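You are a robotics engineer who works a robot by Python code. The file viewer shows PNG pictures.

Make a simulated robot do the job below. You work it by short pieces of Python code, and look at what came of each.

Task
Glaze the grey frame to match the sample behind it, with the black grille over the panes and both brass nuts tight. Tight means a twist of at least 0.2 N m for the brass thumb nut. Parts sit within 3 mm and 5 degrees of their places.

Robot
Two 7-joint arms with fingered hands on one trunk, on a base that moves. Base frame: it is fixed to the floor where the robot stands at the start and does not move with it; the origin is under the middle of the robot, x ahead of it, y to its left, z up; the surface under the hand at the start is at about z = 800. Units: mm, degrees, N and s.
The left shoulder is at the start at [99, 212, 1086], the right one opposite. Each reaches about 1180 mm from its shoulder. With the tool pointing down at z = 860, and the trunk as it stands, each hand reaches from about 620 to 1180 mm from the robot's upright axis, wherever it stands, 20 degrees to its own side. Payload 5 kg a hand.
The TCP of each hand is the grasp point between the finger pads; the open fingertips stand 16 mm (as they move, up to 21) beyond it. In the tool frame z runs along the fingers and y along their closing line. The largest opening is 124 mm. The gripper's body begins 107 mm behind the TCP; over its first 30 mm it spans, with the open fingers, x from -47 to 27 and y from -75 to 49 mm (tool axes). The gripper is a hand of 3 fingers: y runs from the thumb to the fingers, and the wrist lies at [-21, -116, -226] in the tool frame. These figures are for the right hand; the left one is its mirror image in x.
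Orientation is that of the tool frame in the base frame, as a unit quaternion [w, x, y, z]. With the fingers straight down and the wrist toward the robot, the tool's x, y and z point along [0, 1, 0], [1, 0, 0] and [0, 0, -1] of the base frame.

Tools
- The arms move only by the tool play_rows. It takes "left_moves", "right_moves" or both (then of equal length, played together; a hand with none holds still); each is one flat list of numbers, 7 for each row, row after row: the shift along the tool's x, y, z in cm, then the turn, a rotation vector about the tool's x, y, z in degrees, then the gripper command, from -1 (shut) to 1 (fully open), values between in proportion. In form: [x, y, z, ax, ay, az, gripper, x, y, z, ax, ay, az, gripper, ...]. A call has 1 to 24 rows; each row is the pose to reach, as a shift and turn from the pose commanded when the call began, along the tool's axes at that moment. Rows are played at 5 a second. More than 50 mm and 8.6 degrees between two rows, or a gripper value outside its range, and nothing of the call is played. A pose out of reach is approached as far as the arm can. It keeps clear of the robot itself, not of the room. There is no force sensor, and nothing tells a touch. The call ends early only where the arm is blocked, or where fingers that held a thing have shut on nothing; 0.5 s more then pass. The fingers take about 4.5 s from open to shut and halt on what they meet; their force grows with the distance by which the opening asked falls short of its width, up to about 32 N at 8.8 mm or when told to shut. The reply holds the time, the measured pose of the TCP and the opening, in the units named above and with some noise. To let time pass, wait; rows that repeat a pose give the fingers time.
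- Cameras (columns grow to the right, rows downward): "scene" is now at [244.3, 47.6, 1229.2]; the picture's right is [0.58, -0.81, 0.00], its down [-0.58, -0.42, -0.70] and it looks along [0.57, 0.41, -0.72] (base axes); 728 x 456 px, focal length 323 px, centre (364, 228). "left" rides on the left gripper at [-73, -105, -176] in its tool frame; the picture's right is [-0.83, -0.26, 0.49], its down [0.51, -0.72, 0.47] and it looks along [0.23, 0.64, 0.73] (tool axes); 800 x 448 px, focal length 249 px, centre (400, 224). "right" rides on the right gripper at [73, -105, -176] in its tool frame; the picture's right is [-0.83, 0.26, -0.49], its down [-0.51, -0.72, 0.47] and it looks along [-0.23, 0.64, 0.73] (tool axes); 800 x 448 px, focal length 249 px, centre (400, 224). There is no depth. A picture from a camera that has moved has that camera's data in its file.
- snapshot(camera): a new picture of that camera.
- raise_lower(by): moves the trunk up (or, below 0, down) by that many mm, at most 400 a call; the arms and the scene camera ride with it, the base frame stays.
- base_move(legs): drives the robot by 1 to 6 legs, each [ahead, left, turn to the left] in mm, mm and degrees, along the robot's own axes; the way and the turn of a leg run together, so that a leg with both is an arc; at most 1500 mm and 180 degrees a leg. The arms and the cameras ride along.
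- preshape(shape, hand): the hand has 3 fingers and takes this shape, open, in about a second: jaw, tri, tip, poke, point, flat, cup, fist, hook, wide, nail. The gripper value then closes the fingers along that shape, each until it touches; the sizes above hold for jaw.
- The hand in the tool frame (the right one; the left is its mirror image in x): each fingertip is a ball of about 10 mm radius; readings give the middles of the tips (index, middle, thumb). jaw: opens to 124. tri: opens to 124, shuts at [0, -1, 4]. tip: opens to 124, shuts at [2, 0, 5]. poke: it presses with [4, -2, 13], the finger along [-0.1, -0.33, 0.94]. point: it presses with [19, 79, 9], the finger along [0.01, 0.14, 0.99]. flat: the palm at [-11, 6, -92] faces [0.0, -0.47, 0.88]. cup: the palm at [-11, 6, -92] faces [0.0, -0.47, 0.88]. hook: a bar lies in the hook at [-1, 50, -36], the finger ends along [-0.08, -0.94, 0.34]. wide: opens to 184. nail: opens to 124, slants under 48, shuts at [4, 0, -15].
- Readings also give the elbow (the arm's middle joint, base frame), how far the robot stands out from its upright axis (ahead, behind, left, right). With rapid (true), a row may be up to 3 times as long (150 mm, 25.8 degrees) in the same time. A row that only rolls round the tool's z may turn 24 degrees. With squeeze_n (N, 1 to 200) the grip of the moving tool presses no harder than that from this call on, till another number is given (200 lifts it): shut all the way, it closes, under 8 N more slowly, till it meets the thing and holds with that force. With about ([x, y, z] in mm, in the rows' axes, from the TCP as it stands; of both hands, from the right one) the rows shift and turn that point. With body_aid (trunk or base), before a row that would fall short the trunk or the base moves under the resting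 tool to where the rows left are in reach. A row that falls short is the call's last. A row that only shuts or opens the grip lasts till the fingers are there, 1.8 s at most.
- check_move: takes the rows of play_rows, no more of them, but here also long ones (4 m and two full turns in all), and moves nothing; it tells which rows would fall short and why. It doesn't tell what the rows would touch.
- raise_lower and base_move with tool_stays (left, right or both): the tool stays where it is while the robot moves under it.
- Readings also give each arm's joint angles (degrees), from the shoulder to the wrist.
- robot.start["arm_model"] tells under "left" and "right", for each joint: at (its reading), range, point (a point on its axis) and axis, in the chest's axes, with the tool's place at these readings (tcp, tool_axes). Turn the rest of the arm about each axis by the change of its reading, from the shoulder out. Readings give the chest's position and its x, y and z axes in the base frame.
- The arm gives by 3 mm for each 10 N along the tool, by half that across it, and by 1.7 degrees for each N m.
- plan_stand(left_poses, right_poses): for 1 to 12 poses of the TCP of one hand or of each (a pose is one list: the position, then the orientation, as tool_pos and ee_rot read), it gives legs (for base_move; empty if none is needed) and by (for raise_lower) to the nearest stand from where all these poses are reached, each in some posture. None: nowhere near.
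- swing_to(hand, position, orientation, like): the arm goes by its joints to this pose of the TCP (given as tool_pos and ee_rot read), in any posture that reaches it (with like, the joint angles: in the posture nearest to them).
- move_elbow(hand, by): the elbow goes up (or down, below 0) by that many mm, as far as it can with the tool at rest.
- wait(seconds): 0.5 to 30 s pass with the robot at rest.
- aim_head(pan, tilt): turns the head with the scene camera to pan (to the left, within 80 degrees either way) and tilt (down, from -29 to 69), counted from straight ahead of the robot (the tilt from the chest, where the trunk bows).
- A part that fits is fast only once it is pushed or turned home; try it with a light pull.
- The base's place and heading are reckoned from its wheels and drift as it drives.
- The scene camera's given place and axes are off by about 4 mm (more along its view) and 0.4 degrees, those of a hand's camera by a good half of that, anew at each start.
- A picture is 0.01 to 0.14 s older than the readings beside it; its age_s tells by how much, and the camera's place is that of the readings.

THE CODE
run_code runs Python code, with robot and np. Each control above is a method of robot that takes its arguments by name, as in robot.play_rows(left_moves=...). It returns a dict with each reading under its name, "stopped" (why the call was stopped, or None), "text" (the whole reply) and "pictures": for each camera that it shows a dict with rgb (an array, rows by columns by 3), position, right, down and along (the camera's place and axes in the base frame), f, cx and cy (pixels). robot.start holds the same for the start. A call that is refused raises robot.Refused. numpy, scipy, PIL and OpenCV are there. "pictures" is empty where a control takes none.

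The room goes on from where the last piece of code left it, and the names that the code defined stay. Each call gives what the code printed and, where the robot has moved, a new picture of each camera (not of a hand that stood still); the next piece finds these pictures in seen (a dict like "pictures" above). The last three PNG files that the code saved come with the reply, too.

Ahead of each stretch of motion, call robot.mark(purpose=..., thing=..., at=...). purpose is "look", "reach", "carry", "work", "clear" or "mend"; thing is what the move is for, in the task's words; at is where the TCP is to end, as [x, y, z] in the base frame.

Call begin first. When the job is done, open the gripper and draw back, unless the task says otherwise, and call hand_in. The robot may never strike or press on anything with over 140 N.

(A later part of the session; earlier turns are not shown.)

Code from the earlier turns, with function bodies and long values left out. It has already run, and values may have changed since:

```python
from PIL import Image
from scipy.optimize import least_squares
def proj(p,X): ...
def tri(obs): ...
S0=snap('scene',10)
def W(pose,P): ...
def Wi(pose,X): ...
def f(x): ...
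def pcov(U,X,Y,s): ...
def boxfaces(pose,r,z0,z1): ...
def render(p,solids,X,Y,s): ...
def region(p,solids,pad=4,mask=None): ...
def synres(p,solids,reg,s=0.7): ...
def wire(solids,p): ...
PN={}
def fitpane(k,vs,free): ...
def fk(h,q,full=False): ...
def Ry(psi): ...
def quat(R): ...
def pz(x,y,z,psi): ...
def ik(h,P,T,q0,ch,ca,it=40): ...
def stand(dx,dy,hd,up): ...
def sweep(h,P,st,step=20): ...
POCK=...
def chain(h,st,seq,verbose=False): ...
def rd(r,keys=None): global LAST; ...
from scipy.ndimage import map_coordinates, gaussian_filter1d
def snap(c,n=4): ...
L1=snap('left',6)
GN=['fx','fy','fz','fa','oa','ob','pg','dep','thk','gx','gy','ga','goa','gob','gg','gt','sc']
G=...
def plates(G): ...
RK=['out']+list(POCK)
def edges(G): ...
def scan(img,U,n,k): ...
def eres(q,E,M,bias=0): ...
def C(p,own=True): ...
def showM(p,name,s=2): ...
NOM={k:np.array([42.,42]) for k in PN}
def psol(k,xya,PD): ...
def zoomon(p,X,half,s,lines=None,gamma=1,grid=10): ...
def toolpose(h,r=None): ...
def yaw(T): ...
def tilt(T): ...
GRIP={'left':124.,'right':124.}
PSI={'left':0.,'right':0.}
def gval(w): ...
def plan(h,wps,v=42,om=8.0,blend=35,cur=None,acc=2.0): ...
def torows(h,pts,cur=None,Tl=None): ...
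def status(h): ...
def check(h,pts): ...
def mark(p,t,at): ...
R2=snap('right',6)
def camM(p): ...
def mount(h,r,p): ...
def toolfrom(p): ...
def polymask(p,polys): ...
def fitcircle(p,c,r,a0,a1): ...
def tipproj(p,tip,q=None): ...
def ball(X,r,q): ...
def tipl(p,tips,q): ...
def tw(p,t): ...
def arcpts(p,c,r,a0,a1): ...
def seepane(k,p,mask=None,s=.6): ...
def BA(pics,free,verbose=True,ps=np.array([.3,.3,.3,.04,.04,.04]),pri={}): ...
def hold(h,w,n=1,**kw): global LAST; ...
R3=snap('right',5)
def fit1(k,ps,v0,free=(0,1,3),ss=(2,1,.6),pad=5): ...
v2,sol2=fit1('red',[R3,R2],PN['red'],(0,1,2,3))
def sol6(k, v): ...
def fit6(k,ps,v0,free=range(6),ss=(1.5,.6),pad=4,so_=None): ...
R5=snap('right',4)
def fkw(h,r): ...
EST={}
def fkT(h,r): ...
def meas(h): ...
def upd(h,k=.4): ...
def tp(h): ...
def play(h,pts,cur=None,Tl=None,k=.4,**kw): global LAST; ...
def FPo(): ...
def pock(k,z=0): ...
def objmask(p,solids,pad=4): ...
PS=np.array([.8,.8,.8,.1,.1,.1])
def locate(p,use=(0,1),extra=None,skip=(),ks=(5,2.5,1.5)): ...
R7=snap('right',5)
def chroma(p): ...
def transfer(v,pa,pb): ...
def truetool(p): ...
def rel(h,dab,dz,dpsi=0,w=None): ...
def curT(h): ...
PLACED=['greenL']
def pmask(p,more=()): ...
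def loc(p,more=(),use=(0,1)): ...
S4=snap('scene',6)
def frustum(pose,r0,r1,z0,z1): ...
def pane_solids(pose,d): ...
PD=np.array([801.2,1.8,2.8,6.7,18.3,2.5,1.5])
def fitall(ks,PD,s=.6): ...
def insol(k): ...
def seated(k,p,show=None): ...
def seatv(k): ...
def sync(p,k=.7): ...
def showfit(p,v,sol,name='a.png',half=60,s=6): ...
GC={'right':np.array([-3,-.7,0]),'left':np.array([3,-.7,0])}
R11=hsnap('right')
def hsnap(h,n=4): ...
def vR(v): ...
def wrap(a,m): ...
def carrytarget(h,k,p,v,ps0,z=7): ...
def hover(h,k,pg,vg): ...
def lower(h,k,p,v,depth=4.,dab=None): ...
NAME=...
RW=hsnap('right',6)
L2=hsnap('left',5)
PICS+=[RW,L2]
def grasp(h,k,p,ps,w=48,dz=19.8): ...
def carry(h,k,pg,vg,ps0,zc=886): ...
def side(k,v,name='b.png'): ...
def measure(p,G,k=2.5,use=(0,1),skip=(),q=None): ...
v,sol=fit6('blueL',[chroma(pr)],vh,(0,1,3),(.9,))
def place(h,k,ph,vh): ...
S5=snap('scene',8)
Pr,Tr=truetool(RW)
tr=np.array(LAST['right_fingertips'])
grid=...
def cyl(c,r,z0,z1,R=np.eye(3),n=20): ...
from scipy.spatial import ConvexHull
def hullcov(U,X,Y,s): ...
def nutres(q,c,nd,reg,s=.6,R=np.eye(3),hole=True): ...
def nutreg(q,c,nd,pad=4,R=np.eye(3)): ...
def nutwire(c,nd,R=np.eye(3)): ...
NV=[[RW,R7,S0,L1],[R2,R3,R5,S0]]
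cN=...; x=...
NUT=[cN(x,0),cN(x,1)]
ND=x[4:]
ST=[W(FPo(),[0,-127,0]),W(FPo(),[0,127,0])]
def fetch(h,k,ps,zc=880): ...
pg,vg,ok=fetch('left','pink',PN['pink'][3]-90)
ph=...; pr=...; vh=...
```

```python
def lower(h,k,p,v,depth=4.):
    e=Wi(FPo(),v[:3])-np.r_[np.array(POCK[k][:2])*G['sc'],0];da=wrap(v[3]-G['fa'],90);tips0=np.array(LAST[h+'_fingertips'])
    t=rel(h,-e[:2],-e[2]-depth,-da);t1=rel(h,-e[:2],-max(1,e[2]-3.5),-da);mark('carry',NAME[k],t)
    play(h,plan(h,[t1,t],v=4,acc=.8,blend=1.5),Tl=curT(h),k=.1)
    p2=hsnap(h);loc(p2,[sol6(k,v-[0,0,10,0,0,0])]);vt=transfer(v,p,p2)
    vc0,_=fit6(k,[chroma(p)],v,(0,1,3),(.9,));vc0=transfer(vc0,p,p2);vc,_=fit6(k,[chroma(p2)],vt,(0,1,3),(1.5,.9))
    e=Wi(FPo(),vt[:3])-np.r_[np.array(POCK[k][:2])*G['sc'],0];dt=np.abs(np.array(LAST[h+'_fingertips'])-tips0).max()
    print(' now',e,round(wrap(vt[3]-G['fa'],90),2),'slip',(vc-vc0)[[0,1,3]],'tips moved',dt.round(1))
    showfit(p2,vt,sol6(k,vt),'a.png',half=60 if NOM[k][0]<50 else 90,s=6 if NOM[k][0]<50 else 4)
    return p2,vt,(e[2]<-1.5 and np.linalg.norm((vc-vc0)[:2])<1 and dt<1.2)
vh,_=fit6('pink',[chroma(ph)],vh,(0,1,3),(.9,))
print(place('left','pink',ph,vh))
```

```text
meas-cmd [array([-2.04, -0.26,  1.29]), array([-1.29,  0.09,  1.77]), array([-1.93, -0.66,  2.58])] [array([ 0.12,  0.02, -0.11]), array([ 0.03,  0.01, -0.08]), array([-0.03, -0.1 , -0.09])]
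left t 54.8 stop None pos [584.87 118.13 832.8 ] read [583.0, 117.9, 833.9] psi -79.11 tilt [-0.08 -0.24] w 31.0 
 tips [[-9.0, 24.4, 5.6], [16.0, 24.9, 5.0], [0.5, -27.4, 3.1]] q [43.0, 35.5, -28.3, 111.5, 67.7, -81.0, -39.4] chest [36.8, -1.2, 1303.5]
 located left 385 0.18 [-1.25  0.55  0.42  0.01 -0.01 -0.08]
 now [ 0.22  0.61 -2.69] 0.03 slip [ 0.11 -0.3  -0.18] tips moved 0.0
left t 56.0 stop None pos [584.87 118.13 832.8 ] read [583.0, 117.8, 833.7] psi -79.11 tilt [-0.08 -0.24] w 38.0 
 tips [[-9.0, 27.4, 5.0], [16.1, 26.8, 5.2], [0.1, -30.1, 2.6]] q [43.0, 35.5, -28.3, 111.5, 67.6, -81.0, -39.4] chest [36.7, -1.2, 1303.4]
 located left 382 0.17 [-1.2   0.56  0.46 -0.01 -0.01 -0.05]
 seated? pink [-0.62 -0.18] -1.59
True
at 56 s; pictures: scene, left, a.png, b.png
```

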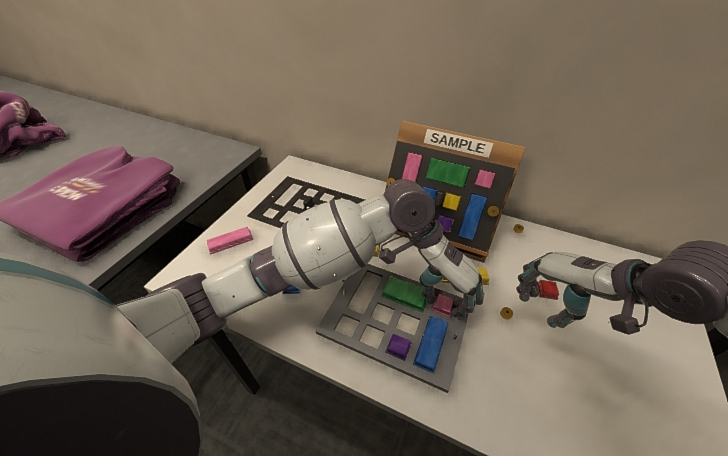

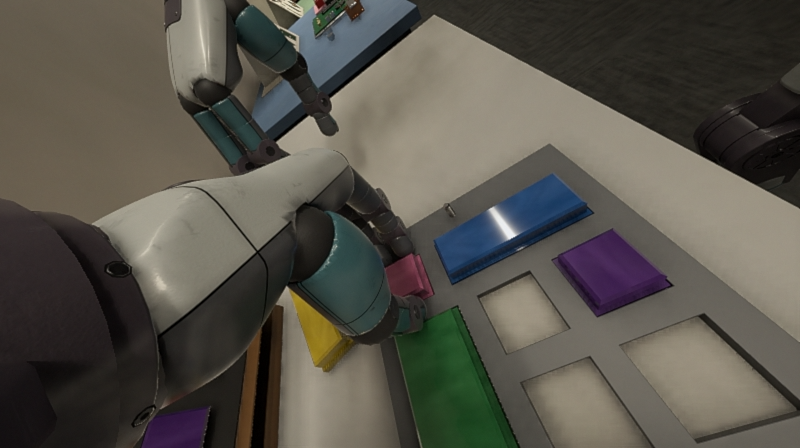

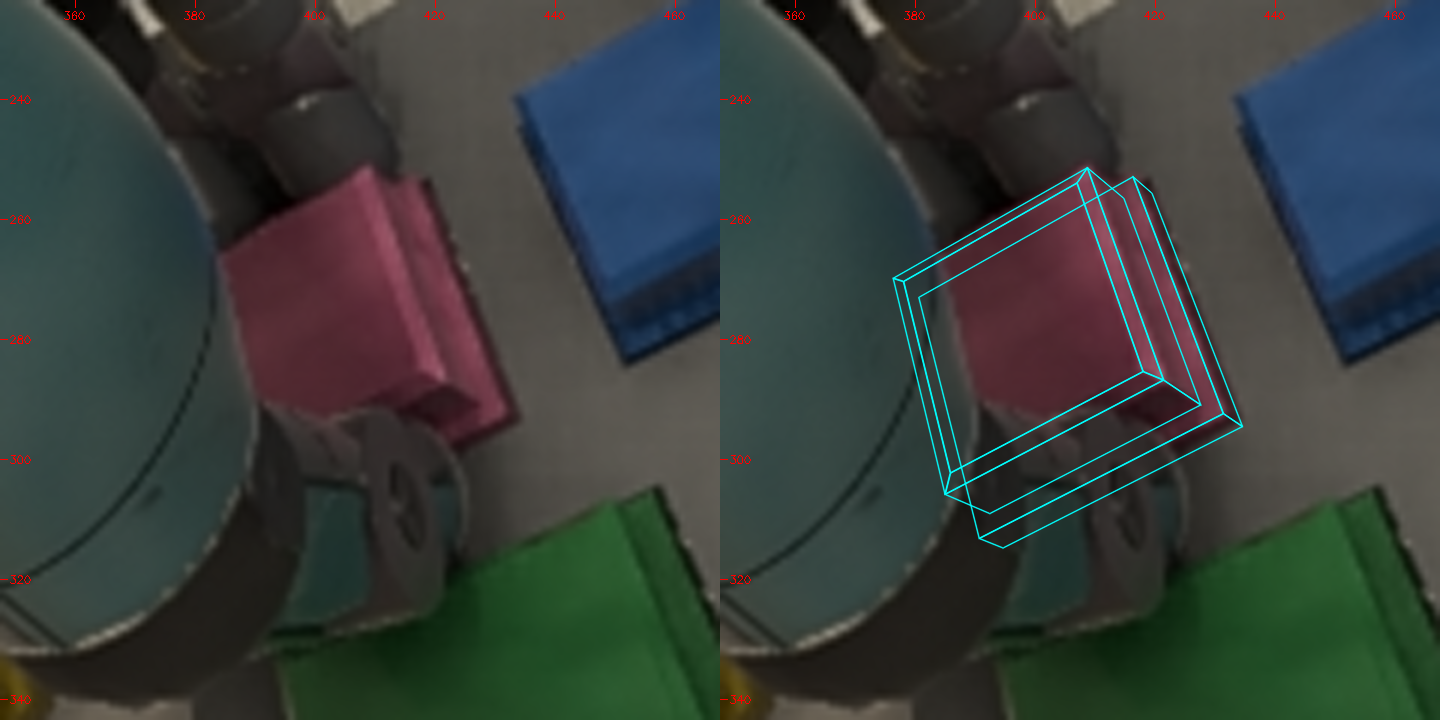

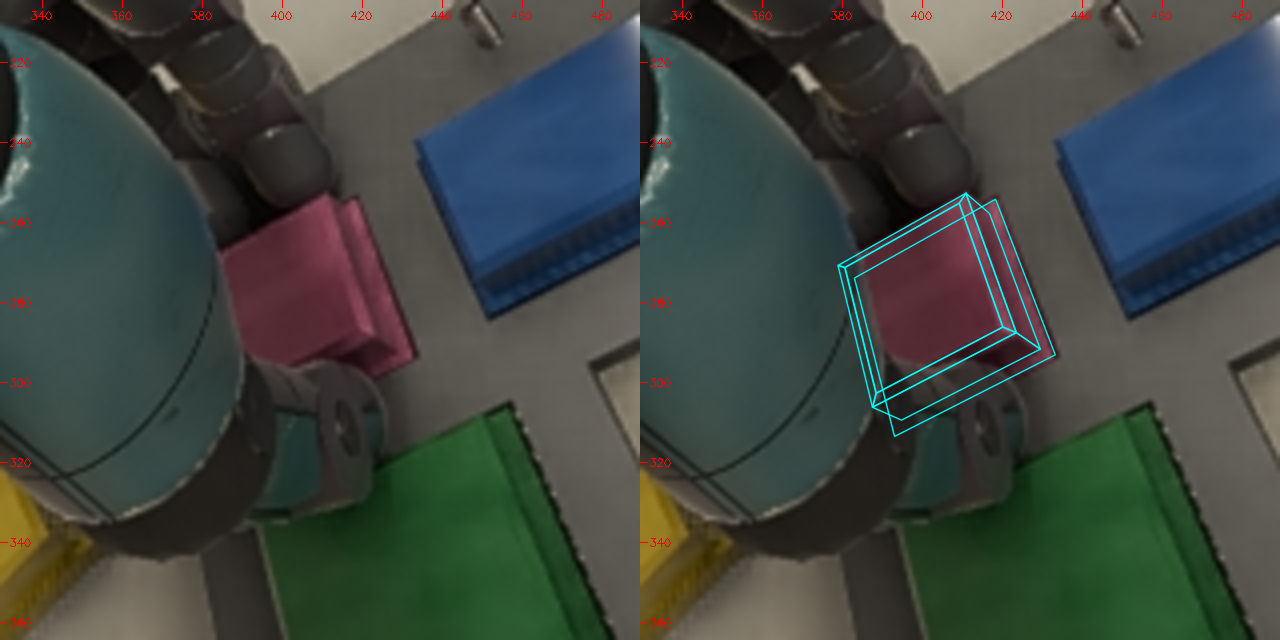

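```python
def fitp(k,p,v):
    vc,_=fit6(k,[chroma(p)],v,(0,1,3),(2,.9));vr,_=fit6(k,[p],vc,(0,1,3),(.6,));print('  rgb-chroma',(vr-vc)[[0,1,3]])
    v=(vc+vr)/2 if np.linalg.norm((vr-vc)[:2])<.9 else vc;return v,sol6(k,v)
def grasp(h,k,p,ps,w=48,dz=20.0):
    v,_=fitp(k,p,np.r_[PN[k],0,0]);print(' seen',v[:4],'known',PN[k]);sync(p)
    assert np.linalg.norm(v[:2]-PN[k][:2])<4
    ps=ps+wrap(v[3]-ps,90)*.5;t=np.r_[v[:2],PD[0]+dz]-Ry(ps)@GC[h]
    mark('reach',NAME[k],t);play(h,plan(h,[(*t,ps,w)],v=14,acc=1.2));hold(h,0,1,squeeze_n=8)
    pg=hsnap(h,5);loc(pg);vg,sol=fitp(k,pg,v);sync(pg)
    P,T=truetool(pg);print(' held',vg[:4],'in tool',T.T@(vg[:3]-P),round(wrap(vg[3]-yaw(T),90),2));showfit(pg,vg,sol,'c.png',half=60 if NOM[k][0]<50 else 90,s=6 if NOM[k][0]<50 else 4)
    return pg,vg,(np.linalg.norm((vg-v)[:2])<4 and 29<LAST[h+'_grip_width']<35)
def showfit(p,v,sol,name='a.png',half=60,s=6):
    half=int(half*.67) if half==60 else half
    Image.fromarray(np.hstack([zoomon(p,v[:3],half,s,grid=20),zoomon(p,v[:3],half,s,wire(sol,C(p)),grid=20)])).save(name)
def rcheck(*ks):
    pr=hsnap('right');pr['d']=RW['d'].copy();loc(pr)
    for k in ks:seated(k,pr)
    return pr
pg,vg,ok=fetch('left','yellow',PN['yellow'][3]);rcheck('pink')
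if ok:
    ph,vh=carry('left','yellow',pg,vg,G['fa']-90);pr=side('yellow',vh)
```

```text
meas-cmd [array([-1.03,  2.19, -0.5 ]), array([-1.52,  1.54,  0.8 ]), array([-0.58,  1.01, -0.44])] [array([-0.06, -0.25,  0.11]), array([ 0.02, -0.27,  0.05]), array([-0.07, -0.19, -0.02])]
left t 58.6 stop None pos [638.01 347.84 851.98] read [637.4, 349.4, 851.5] psi -65.27 tilt [ 0.09 -0.01] w 47.3 
 tips [[-7.9, 34.1, 5.2], [15.9, 32.6, 6.0], [0.1, -35.1, 3.2]] q [38.6, 47.5, -12.4, 100.4, 78.3, -79.0, -48.0] chest [37.1, -0.0, 1302.1]
 located left 912 0.11 [-1.76  0.48  1.81 -0.03  0.11  0.04]
  rgb-chroma [-0.32  0.07 -0.76]
 seen [640.89 349.12 800.93 -65.4 ] known [640.87 349.1  800.93 -65.29]
 meas-cmd [array([-0.36, -0.83, -0.03]), array([-1.5 ,  1.  ,  0.38]), array([-1.71, -0.41, -0.72])] [array([ 0.16, -0.2 , -0.06]), array([ 0.17, -0.26,  0.07]), array([ 0.02, -0.16, -0.01])]
left t 59.8 stop None pos [637.98 347.2  820.88] read [638.1, 346.4, 820.9] psi -65.34 tilt [0.08 0.05] w 47.3 
 tips [[-7.9, 34.1, 5.2], [15.9, 32.6, 6.0], [0.1, -35.1, 3.2]] q [37.2, 46.5, -13.2, 98.7, 77.2, -77.0, -50.1] chest [37.3, -0.1, 1302.1]
left t 61.1 stop None pos [637.98 347.2  820.88] read [638.1, 346.8, 821.1] psi -65.34 tilt [0.08 0.05] w 32.0 
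 tips [[-8.0, 23.8, 4.5], [15.1, 23.8, 5.4], [-0.6, -27.5, 3.3]] q [37.2, 46.5, -13.2, 98.7, 77.1, -77.0, -50.1] chest [37.3, -0.0, 1302.1]
 located left 945 0.11 [-1.22 -0.36  2.04  0.06  0.13 -0.04]
  rgb-chroma [-0.29  0.15  0.2 ]
 held [641.12 349.48 800.93 -64.21] in tool [ 3.19 -0.92 19.68] 1.11
 located right 695 0.15 [-0.64  0.33 -1.11 -0.04  0.03  0.01]
 seated? pink [-0.09  0.35] -0.89
 meas-cmd [array([-1.82,  0.2 , -0.27]), array([-1.17,  1.26,  1.95]), array([-1.74, -0.01,  0.38])] [array([-0.25,  0.21, -0.08]), array([-0.09,  0.21,  0.07]), array([-0.11,  0.2 , -0.13])]
left t 63.9 stop None pos [502.39 160.89 844.64] read [501.2, 160.9, 844.1] psi -80.06 tilt [-0.08 -0.06] w 30.3 
 tips [[-8.0, 23.8, 4.5], [15.1, 23.8, 5.4], [-0.6, -27.5, 3.3]] q [32.9, 43.1, -22.1, 122.7, 70.9, -80.2, -38.7] chest [37.4, -0.2, 1302.1]
 located left 291 0.12 [-0.36  0.35  1.99  0.12 -0.04  0.05]
  carried [-0.11 -0.17  7.73] -0.0 [-0.41 -0.24]
  chroma [-0.39  0.15  7.73] -0.3 [-0.41 -0.24]
  est [-0.49  0.28  7.73] -0.2 [-0.41 -0.24]
 located right 549 0.14 [-0.56  0.34 -0.91 -0.03  0.    0.02]
at 64 s; pictures: scene, left, c.png, a.png, b.png
```

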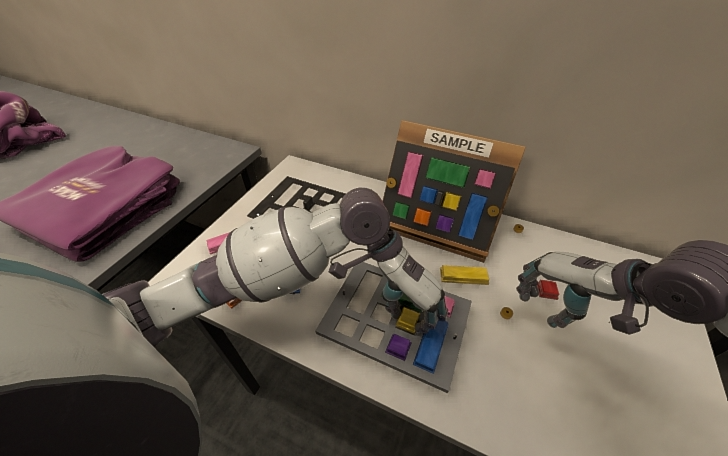

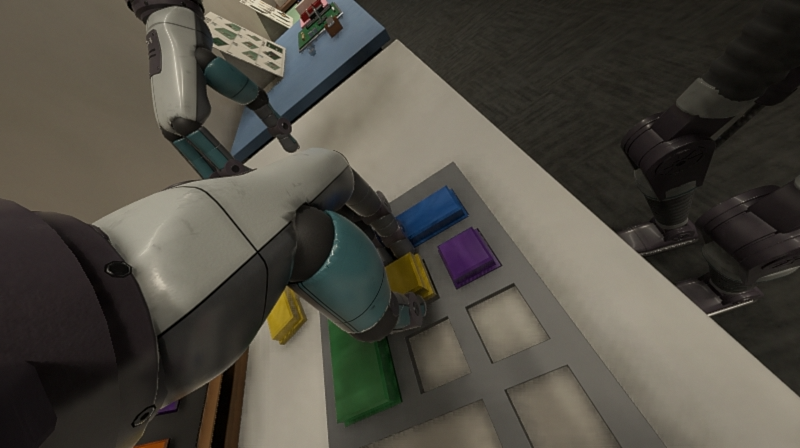

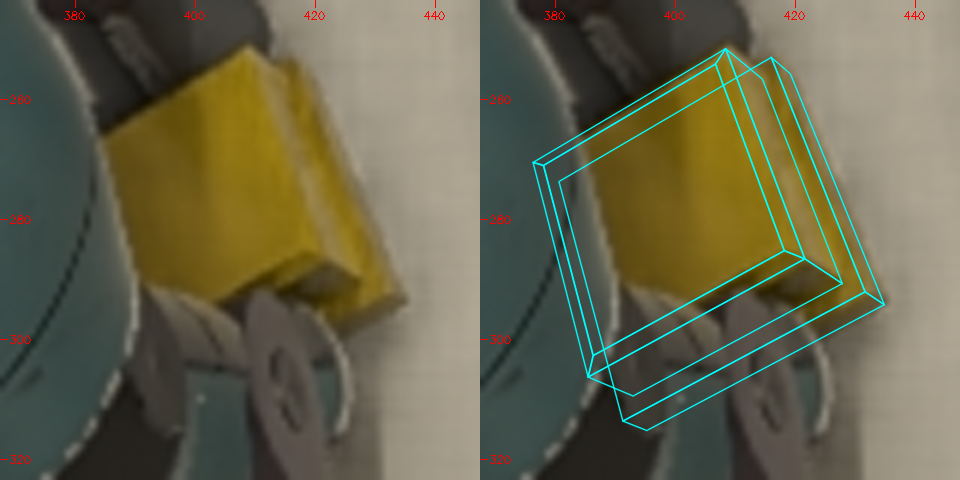

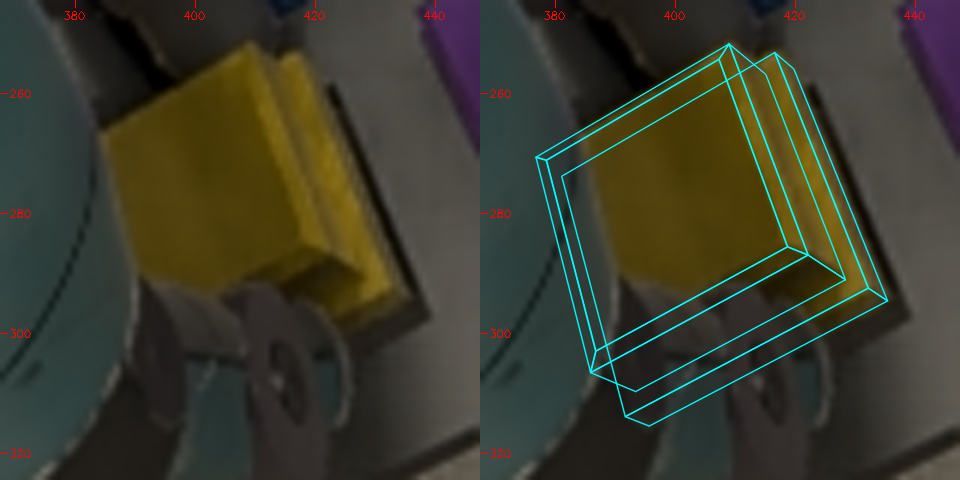

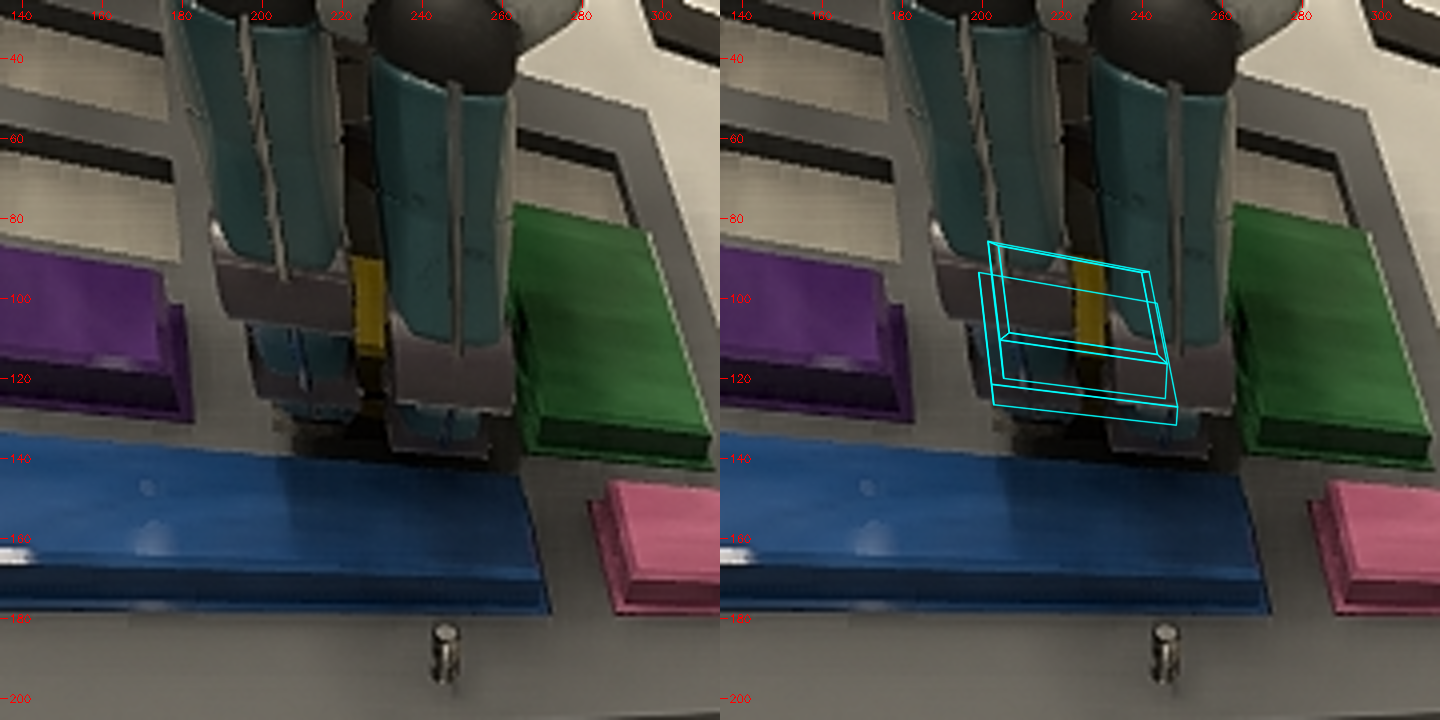

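```python
ok=place('left','yellow',ph,vh);print(ok)
if ok:
    BA(PICS,GN,False,ps=PS)
    pg,vg,ok=fetch('left','blue',PN['blue'][3]);rcheck('yellow','blueL')
    if ok:ph,vh=carry('left','blue',pg,vg,G['fa']-90)
```

```text
meas-cmd [array([-0.05, -0.3 ,  3.86]), array([-0.04,  0.09,  1.47]), array([-1.72, -0.5 ,  2.56])] [array([-0.3 , -0.18, -0.16]), array([-0.33, -0.22, -0.15]), array([-0.45, -0.23, -0.25])]
left t 65.1 stop None pos [503.28 160.48 833.21] read [503.3, 160.2, 836.8] psi -79.88 tilt [-0.11 -0.19] w 30.3 
 tips [[-8.0, 23.8, 4.5], [15.1, 23.0, 4.8], [-1.0, -27.8, 3.3]] q [32.1, 42.9, -22.2, 122.0, 70.6, -79.0, -39.8] chest [36.6, 0.1, 1302.2]
 located left 318 0.1 [-0.52 -0.44 -0.67  0.06 -0.05  0.05]
 now [ 0.02 -0.16 -1.84] -0.2 slip [-0.25  0.53  1.03] tips moved 0.8
left t 66.4 stop None pos [503.28 160.48 833.21] read [502.3, 160.7, 834.2] psi -79.88 tilt [-0.11 -0.19] w 36.7 
 tips [[-7.2, 26.6, 4.8], [14.6, 24.0, 4.1], [-0.8, -31.6, 3.9]] q [32.0, 43.0, -22.2, 122.0, 70.5, -79.0, -39.8] chest [36.8, 0.3, 1302.1]
 located left 312 0.1 [-1.08  0.24  0.63  0.02 -0.12  0.11]
 seated? yellow [-0.47  0.33] 0.3
True
 meas-cmd [array([-0.06, -1.34,  1.4 ]), array([-0.41,  0.33,  1.35]), array([-1.43, -0.7 , -0.53])] [array([ 0.11,  0.04, -0.1 ]), array([ 0.17,  0.07, -0.03]), array([ 0.15,  0.22, -0.11])]
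left t 69.1 stop None pos [433.11 435.71 852.3 ] read [433.3, 434.6, 853.4] psi -50.41 tilt [-0.04  0.06] w 46.3 
 tips [[-9.6, 32.6, 4.7], [15.2, 32.7, 5.2], [0.1, -35.3, 4.4]] q [-8.8, 51.5, 25.4, 122.6, 80.4, -70.0, -41.5] chest [37.3, -0.2, 1302.4]
 located left 658 0.09 [ 0.72 -1.13  0.63 -0.02  0.11  0.08]
  rgb-chroma [-0.61  0.06  0.66]
 seen [435.51 438.58 800.85 -50.43] known [435.23 438.39 800.85 -50.38]
 meas-cmd [array([ 0.16, -1.12, -0.65]), array([-0.14,  0.88, -0.55]), array([-1.07,  0.58, -1.74])] [array([ 0.18,  0.19, -0.19]), array([ 0.2 ,  0.08, -0.02]), array([ 0.21,  0.23, -0.17])]
left t 70.2 stop None pos [433.5  436.17 820.46] read [433.8, 435.0, 820.2] psi -50.46 tilt [-0.07  0.08] w 46.3 
 tips [[-9.6, 32.6, 4.7], [15.2, 32.7, 5.2], [0.1, -35.3, 4.4]] q [-8.4, 50.4, 22.4, 120.2, 78.9, -67.9, -44.0] chest [37.2, -0.1, 1302.4]
left t 71.6 stop None pos [433.5  436.17 820.46] read [433.7, 435.3, 820.4] psi -50.46 tilt [-0.07  0.08] w 29.9 
 tips [[-9.0, 22.7, 4.7], [14.0, 23.6, 5.1], [-1.1, -28.1, 4.3]] q [-8.4, 50.4, 22.5, 120.3, 78.9, -67.9, -44.0] chest [37.1, -0.0, 1302.5]
 located left 602 0.09 [ 0.25 -0.92 -0.26 -0.05  0.09  0.11]
  rgb-chroma [ 0.1  -0.51 -0.29]
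 held [434.95 439.46 800.85 -51.42] in tool [ 3.39 -0.83 20.04] -0.91
 located right 693 0.13 [-0.66  0.28 -1.01 -0.03  0.01  0.01]
 seated? yellow [-0.62  1.04] 0.12
 seated? blueL [-0.43 -0.48] -0.04
 meas-cmd [array([ 1.99,  1.75, -0.41]), array([ 2.1 ,  0.38, -0.82]), array([ 0.65,  0.38, -1.51])] [array([-0.34, -0.04,  0.09]), array([-0.09, -0.1 ,  0.21]), array([-0.23,  0.  ,  0.21])]
left t 74.5 stop None pos [492.04 218.18 844.35] read [493.4, 219.6, 844.3] psi -77.97 tilt [ 0.02 -0.09] w 29.6 
 tips [[-9.0, 22.7, 4.7], [14.0, 23.6, 5.1], [-1.1, -28.1, 4.3]] q [27.3, 49.5, -16.7, 122.8, 75.6, -76.1, -41.8] chest [37.2, -0.2, 1302.6]
 located left 397 0.1 [ 0.22 -0.16 -0.69  0.1  -0.01 -0.04]
  carried [ 1.56 -0.04  6.77] 0.19 [-0.09 -0.53]
  chroma [1.47 0.27 6.77] -0.01 [-0.09 -0.53]
  est [1.35 0.04 6.78] -0.15 [-0.09 -0.53]
at 74 s; pictures: scene, left, b.png, c.png, a.png
```

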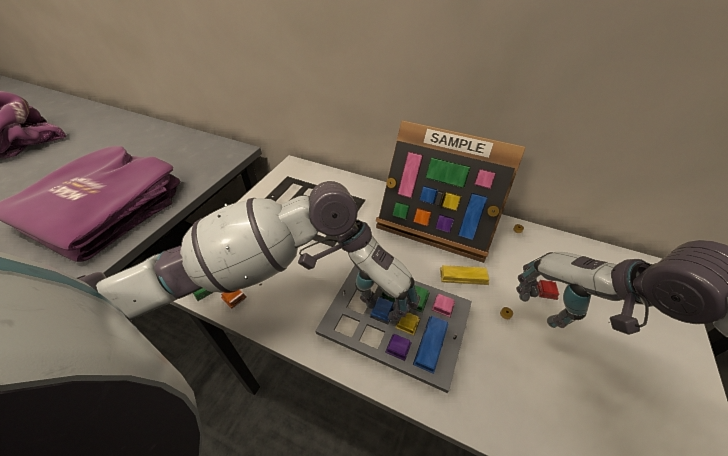

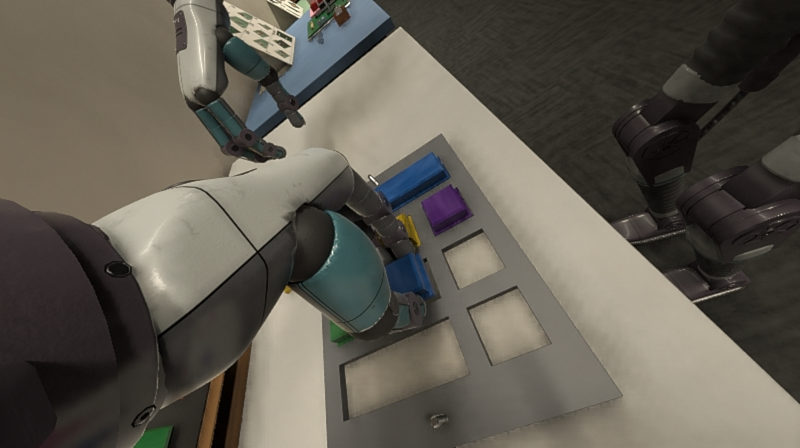

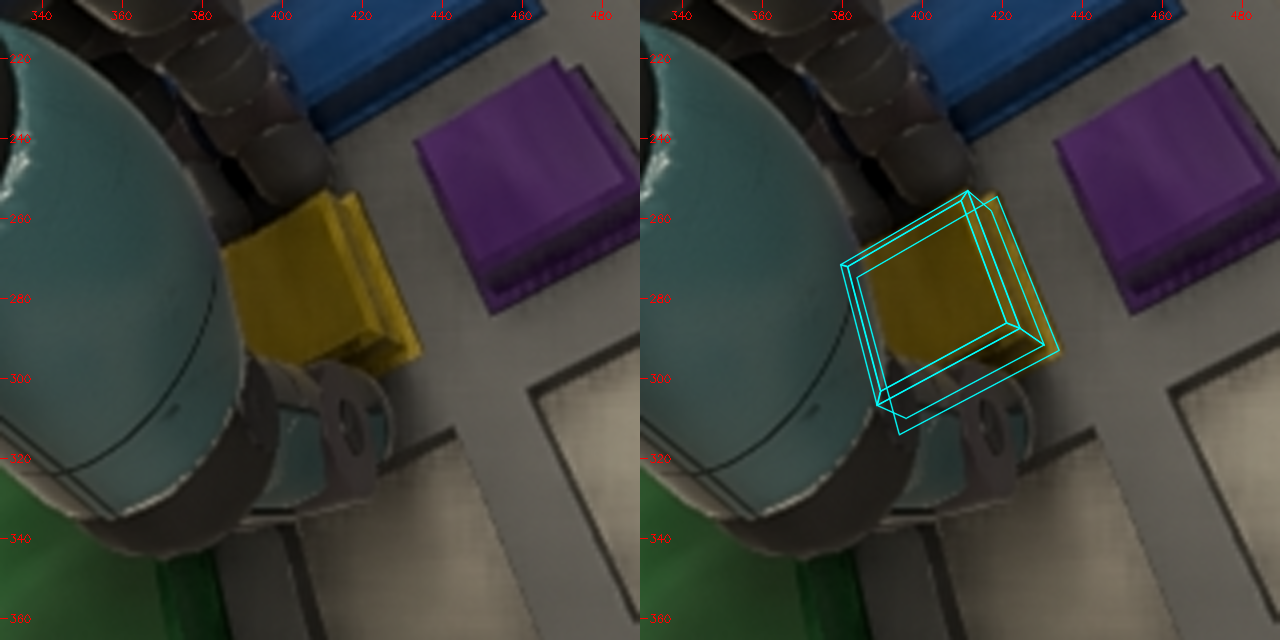

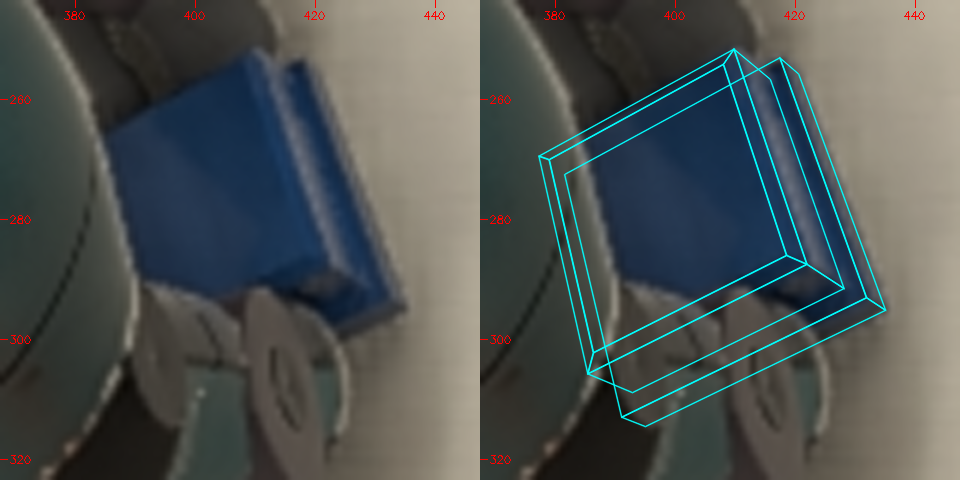

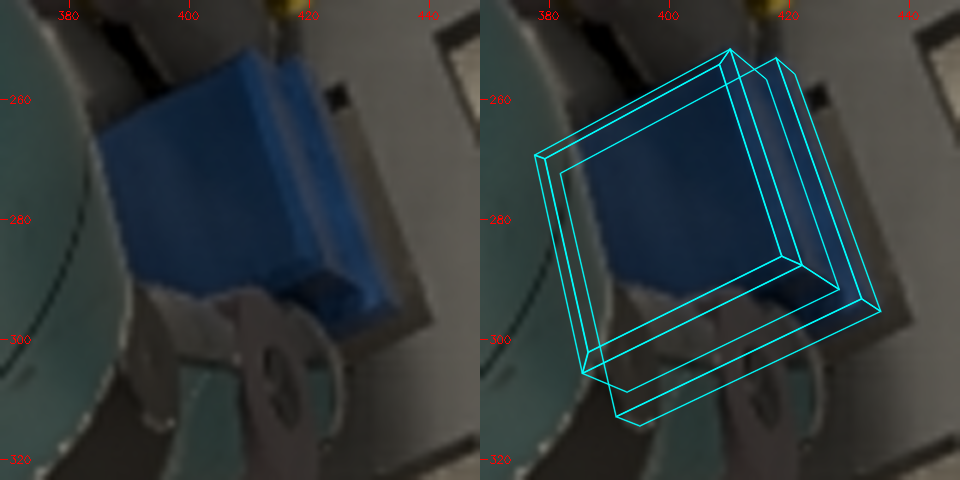

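```python
def place(h,k,ph,vh,depth=3.2):
    global p2,v2
    p2,v2,ok=lower(h,k,ph,vh,depth)
    if ok:ok=release(h,k)
    return ok
def release(h,k):
    mark('clear',NAME[k],EST[h][0]+[0,0,45]);hold(h,37.5,1)
    p3=hsnap(h);loc(p3,[sol6(k,v2)]);sync(p3);ok=seated(k,p3,'b.png')<1.8;PLACED.append(k);PICS.append(p3);return ok
ok=place('left','blue',ph,vh);print(ok)
if ok:
    pg,vg,ok=fetch('left','orange',PN['orange'][3]-90);rcheck('blue','yellow')
    if ok:ph,vh=carry('left','orange',pg,vg,G['fa']-90)
```

```text
meas-cmd [array([-0.15, -0.67,  1.73]), array([ 0.22, -1.94,  0.62]), array([-0.48, -0.67,  1.63])] [array([-0.3 ,  0.01, -0.21]), array([-0.21, -0.26, -0.11]), array([-0.22, -0.13, -0.2 ])]
left t 75.5 stop None pos [491.33 217.76 834.6 ] read [491.2, 217.2, 836.2] psi -77.75 tilt [ 0.07 -0.18] w 29.6 
 tips [[-9.0, 22.7, 4.7], [14.0, 23.6, 5.1], [-1.1, -28.1, 4.3]] q [26.7, 49.3, -16.9, 122.5, 75.2, -75.4, -42.5] chest [36.9, -0.1, 1302.6]
 located left 389 0.12 [-0.43  0.55 -1.49 -0.08  0.06 -0.04]
 now [-0.19 -0.36 -1.81] -0.1 slip [-0.19  0.33  0.17] tips moved 0.0
left t 76.8 stop None pos [491.33 217.76 834.6 ] read [491.2, 219.5, 837.8] psi -77.75 tilt [ 0.07 -0.18] w 35.2 
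 tips [[-9.0, 26.4, 4.4], [14.7, 25.5, 4.2], [0.1, -31.2, 3.6]] q [26.6, 49.4, -16.8, 122.5, 75.2, -75.3, -42.5] chest [36.8, 0.2, 1302.6]
 located left 390 0.09 [-0.51 -0.08  0.03  0.09 -0.01 -0.  ]
 seated? blue [-0.35  0.44] -0.01
True
 meas-cmd [array([-0.52, -0.82,  0.1 ]), array([-0.73, -2.08, -0.4 ]), array([-0.18, -1.49,  1.51])] [array([ 0.11, -0.12, -0.08]), array([ 0.11, -0.1 , -0.05]), array([ 0.09, -0.09, -0.11])]
left t 79.9 stop None pos [331.03 524.34 852.16] read [330.7, 524.1, 852.1] psi -94.99 tilt [0.04 0.04] w 45.3 
 tips [[-8.9, 32.3, 4.1], [14.8, 32.4, 5.4], [-0.2, -35.1, 4.0]] q [-17.9, 56.0, 34.8, 113.2, 99.6, -93.0, -91.7] chest [37.5, -0.5, 1303.9]
 located left 185 0.09 [-0.63  0.27 -0.43 -0.07 -0.03  0.02]
  rgb-chroma [-0.12  0.56  0.49]
 seen [335.61 524.75 800.85  -5.78] known [334.27 525.36 800.85  -4.96]
 meas-cmd [array([-1.35,  1.47, -0.45]), array([ 0.31,  1.77, -1.  ]), array([-0.63,  0.74, -0.16])] [array([ 0.01,  0.23, -0.13]), array([ 0.09,  0.15, -0.08]), array([ 0.11,  0.13, -0.15])]
left t 81.1 stop None pos [332.33 524.86 820.64] read [331.2, 525.8, 820.4] psi -95.42 tilt [-0.07  0.03] w 45.3 
 tips [[-8.9, 32.3, 4.1], [14.8, 32.4, 5.4], [-0.2, -35.1, 4.0]] q [-16.6, 55.8, 30.6, 110.7, 97.8, -91.1, -94.3] chest [37.4, -0.4, 1303.9]
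left t 82.6 stop None pos [332.33 524.86 820.64] read [331.1, 525.5, 820.7] psi -95.42 tilt [-0.07  0.03] w 30.2 
 tips [[-8.8, 23.4, 4.4], [15.2, 25.0, 5.0], [-0.4, -27.8, 2.8]] q [-16.6, 55.8, 30.7, 110.8, 97.8, -91.1, -94.2] chest [37.4, -0.4, 1303.9]
 located left 133 0.12 [-0.6  -0.68  0.19 -0.01 -0.04  0.11]
  rgb-chroma [ 0.31 -0.05 -0.38]
 held [333.69 525.81 800.85  -7.74] in tool [ 0.57 -0.94 19.99] -2.22
 located right 636 0.13 [-0.7   0.31 -0.93 -0.02  0.02  0.01]
 seated? blue [-0.82  0.97] 0.14
 seated? yellow [-0.84 -0.14] 0.14
 meas-cmd [array([ 0.75,  0.84, -0.17]), array([ 0.33, -0.55, -0.39]), array([ 1.55,  0.87, -0.67])] [array([-0.04,  0.34,  0.27]), array([-0.02,  0.46,  0.28]), array([0.01, 0.44, 0.29])]
left t 86.1 stop None pos [437.5  207.32 844.5 ] read [437.9, 208.0, 844.5] psi -76.61 tilt [-0.17 -0.01] w 30.5 
 tips [[-8.1, 24.2, 4.9], [15.2, 25.0, 5.0], [-0.4, -27.8, 2.8]] q [20.2, 52.8, -15.0, 130.2, 73.3, -72.5, -36.9] chest [38.5, -0.1, 1302.3]
 located left 341 0.1 [-0.66 -0.01 -0.87 -0.11  0.1  -0.  ]
  carried [0.2  0.28 7.26] 0.29 [0.1  0.47]
  chroma [-0.47  0.98  7.26] -0.83 [0.1  0.47]
  est [-0.31  0.99  7.26] -1.03 [0.1  0.47]
at 86 s; pictures: scene, left, b.png, c.png, a.png
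```

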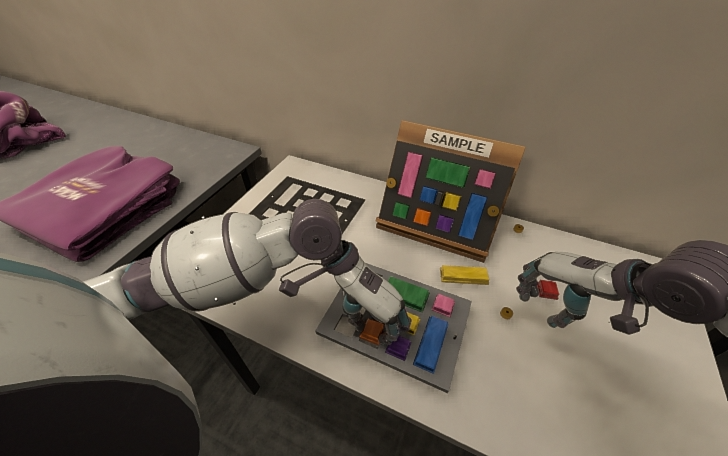

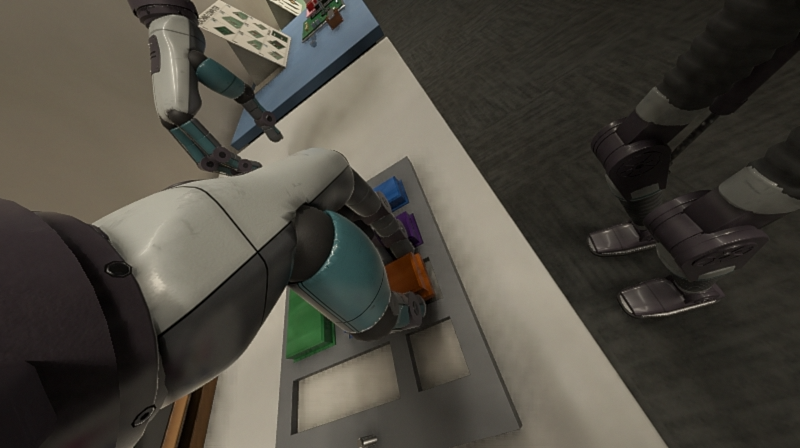

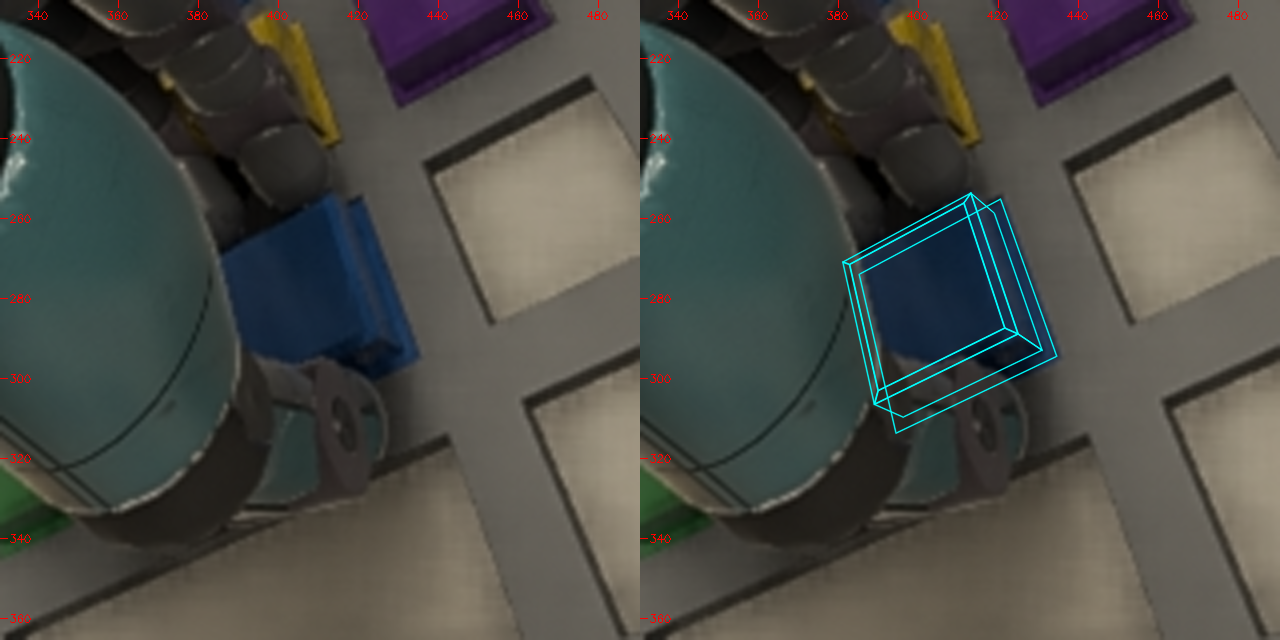

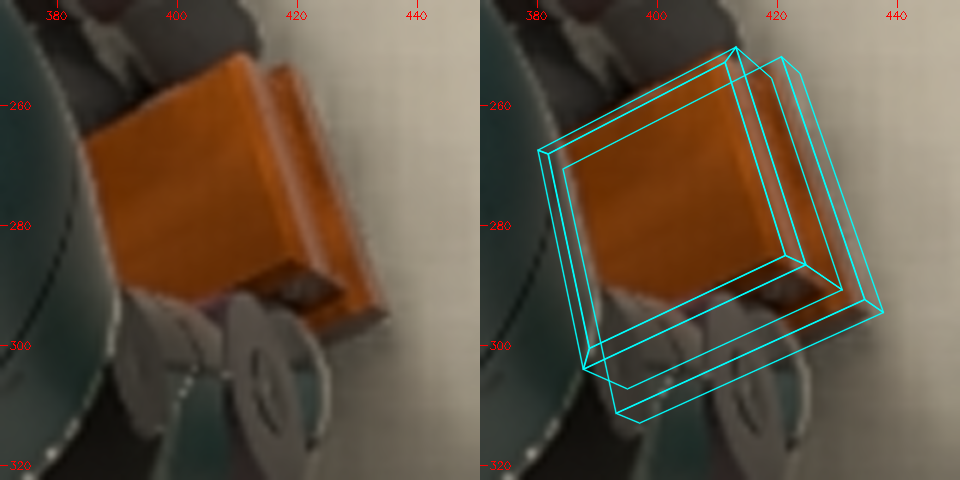

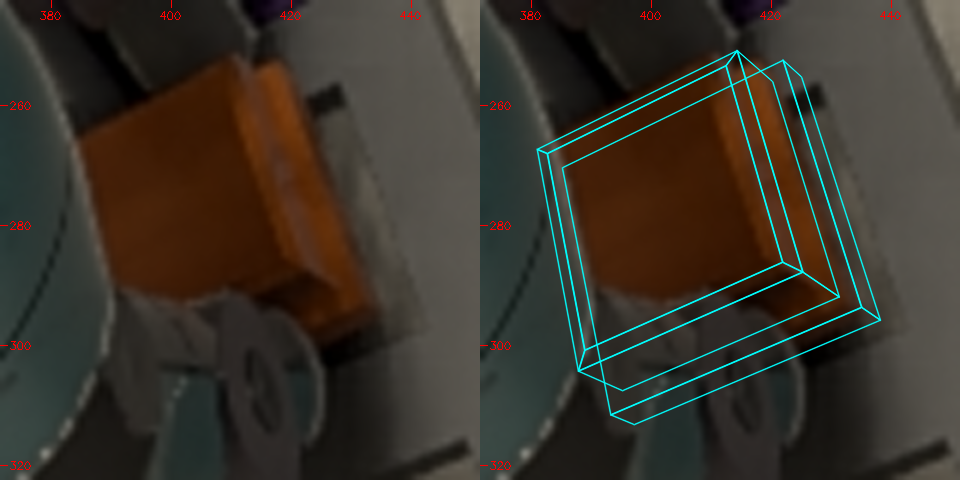

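```python
def fitp(k,p,v,useRGB=True):
    q=C(p);qc=C(chroma(p));Tt=truetool(p)[1];g=region(q,sol6(k,v),8,q.get('mask'));gc=region(qc,sol6(k,v),8,q.get('mask'));out=[]
    for dx,dy in((0,0),(2,0),(-2,0),(1,1.5),(1,-1.5)):
        w=v.copy();w[:2]+=(Tt@[dx,dy,0])[:2]
        def f(y):
            u=v.copy();u[[0,1,3]]=y;s=sol6(k,u);return np.r_[synres(qc,s,gc,.9),synres(q,s,g,.6) if useRGB else []]
        r=least_squares(f,w[[0,1,3]],loss='soft_l1',f_scale=6,max_nfev=25);w[[0,1,3]]=r.x;out.append((r.cost,w))
    out.sort(key=lambda o:o[0]);print('  fits',[(int(c),(w-out[0][1])[[0,1,3]].round(1).tolist()) for c,w in out]);return out[0][1],sol6(k,out[0][1])
vg,sol=fitp('orange',pg,vg);P,T=truetool(pg);print(T.T@(vg[:3]-P),wrap(vg[3]-yaw(T),90));showfit(pg,vg,sol,'c.png')
def hover(h,k,pg,vg):
    p=hsnap(h,5);vt=transfer(vg,pg,p);loc(p,[sol6(k,vt)]);vt=transfer(vg,pg,p)
    vc0,_=fit6(k,[chroma(pg)],vg,(0,1,3),(.8,));vc0=transfer(vc0,pg,p)
    vc,_=fit6(k,[chroma(p)],vt,(0,1,3),(.8,));v=vt+(vc-vc0);sync(p)
    c=np.r_[np.array(POCK[k][:2])*G['sc'],0]
    for n,w in(('carried',vt),('chroma',vc),('est',v)):print(' ',n,Wi(FPo(),w[:3])-c,round(wrap(w[3]-G['fa'],90),2),w[4:])
    showfit(p,v,sol6(k,v),half=60 if NOM[k][0]<50 else 90,s=6 if NOM[k][0]<50 else 4);return p,v
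ph,vh=hover('left','orange',pg,vg)
Sx=snap('scene',6);loc(Sx,use=(0,));showfit(Sx,vh,sol6('orange',vh),'b.png',25,12)
```

```text
fits [(342554, [0.0, 0.0, 0.0]), (348620, [-2.5, 0.5, -1.1]), (348620, [-2.5, 0.5, -1.1]), (348620, [-2.5, 0.5, -1.1]), (348620, [-2.5, 0.5, -1.1])]
[ 3.05 -0.72 19.99] -1.1438381075896586
 located left 351 0.1 [-0.69 -0.03 -0.88 -0.11  0.11 -0.  ]
  carried [2.69 0.17 7.26] 1.36 [0.11 0.47]
  chroma [ 3.01 -0.14  7.26] 1.0 [0.11 0.47]
  est [3.   0.03 7.26] 1.24 [0.12 0.47]
 located scene 192 0.19 [-0.12  0.33  0.34 -0.   -0.02 -0.04]
at 86 s; pictures: c.png, a.png, b.png
```

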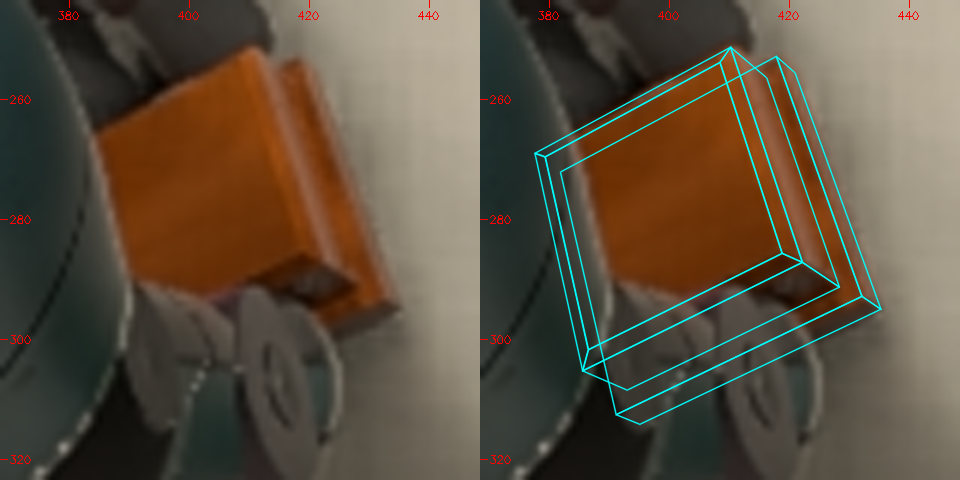

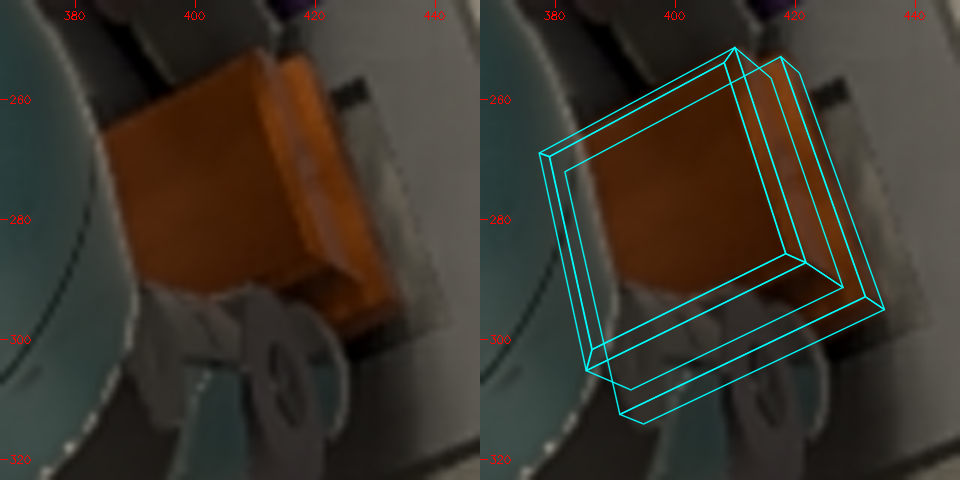

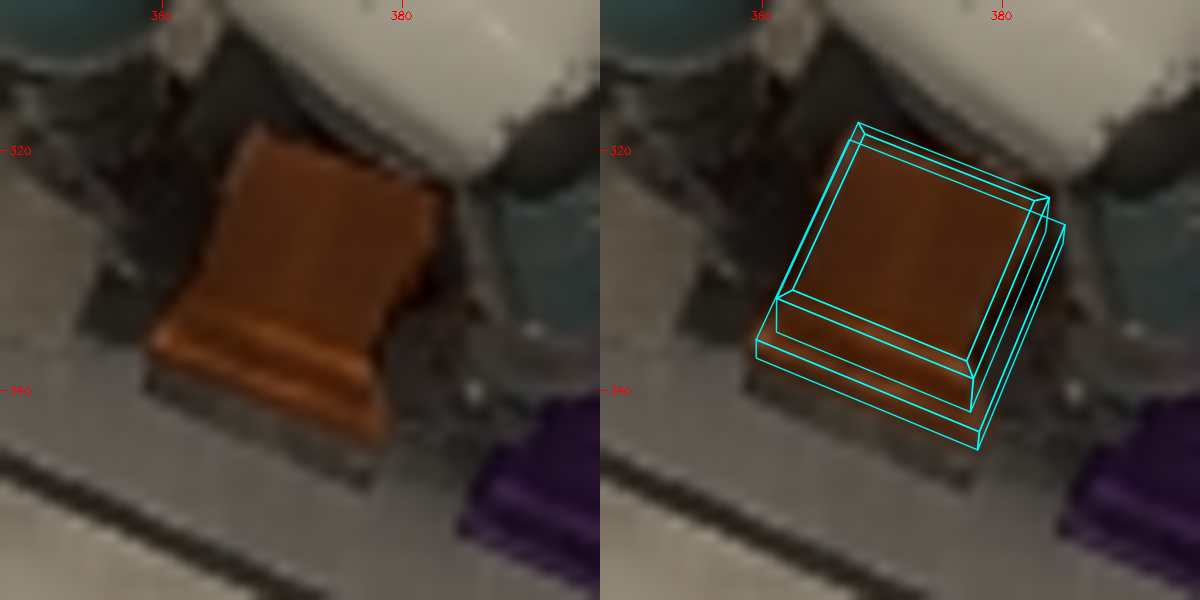

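```python
ok=place('left','orange',ph,vh,3.5);print(ok)
if ok:
    pg,vg,ok=fetch('left','pinkL',PN['pinkL'][3]-90);rcheck('orange','purple')
    if ok:ph,vh=carry('left','pinkL',pg,vg,G['fa']-90);side('pinkL',vh)
```

```text
meas-cmd [array([-0.95,  1.18,  1.07]), array([ 0.4 , -0.61,  1.61]), array([0.24, 1.24, 1.85])] [array([-0.47, -0.32, -0.13]), array([-0.36, -0.36, -0.02]), array([-0.32, -0.37, -0.22])]
left t 87.2 stop None pos [434.54 206.89 834.28] read [433.6, 208.0, 835.2] psi -77.71 tilt [-0.47  0.07] w 30.5 
 tips [[-8.2, 22.9, 5.5], [15.8, 23.4, 4.0], [0.7, -27.9, 3.1]] q [19.6, 52.8, -15.5, 129.6, 73.6, -71.8, -39.2] chest [37.2, 0.4, 1303.1]
 located left 368 0.11 [-0.17  0.2  -1.23 -0.    0.25  0.04]
 now [-0.44  0.23 -1.47] -0.18 slip [ 0.32  0.31 -0.26] tips moved 1.6
False
at 87 s; pictures: scene, left, a.png
```

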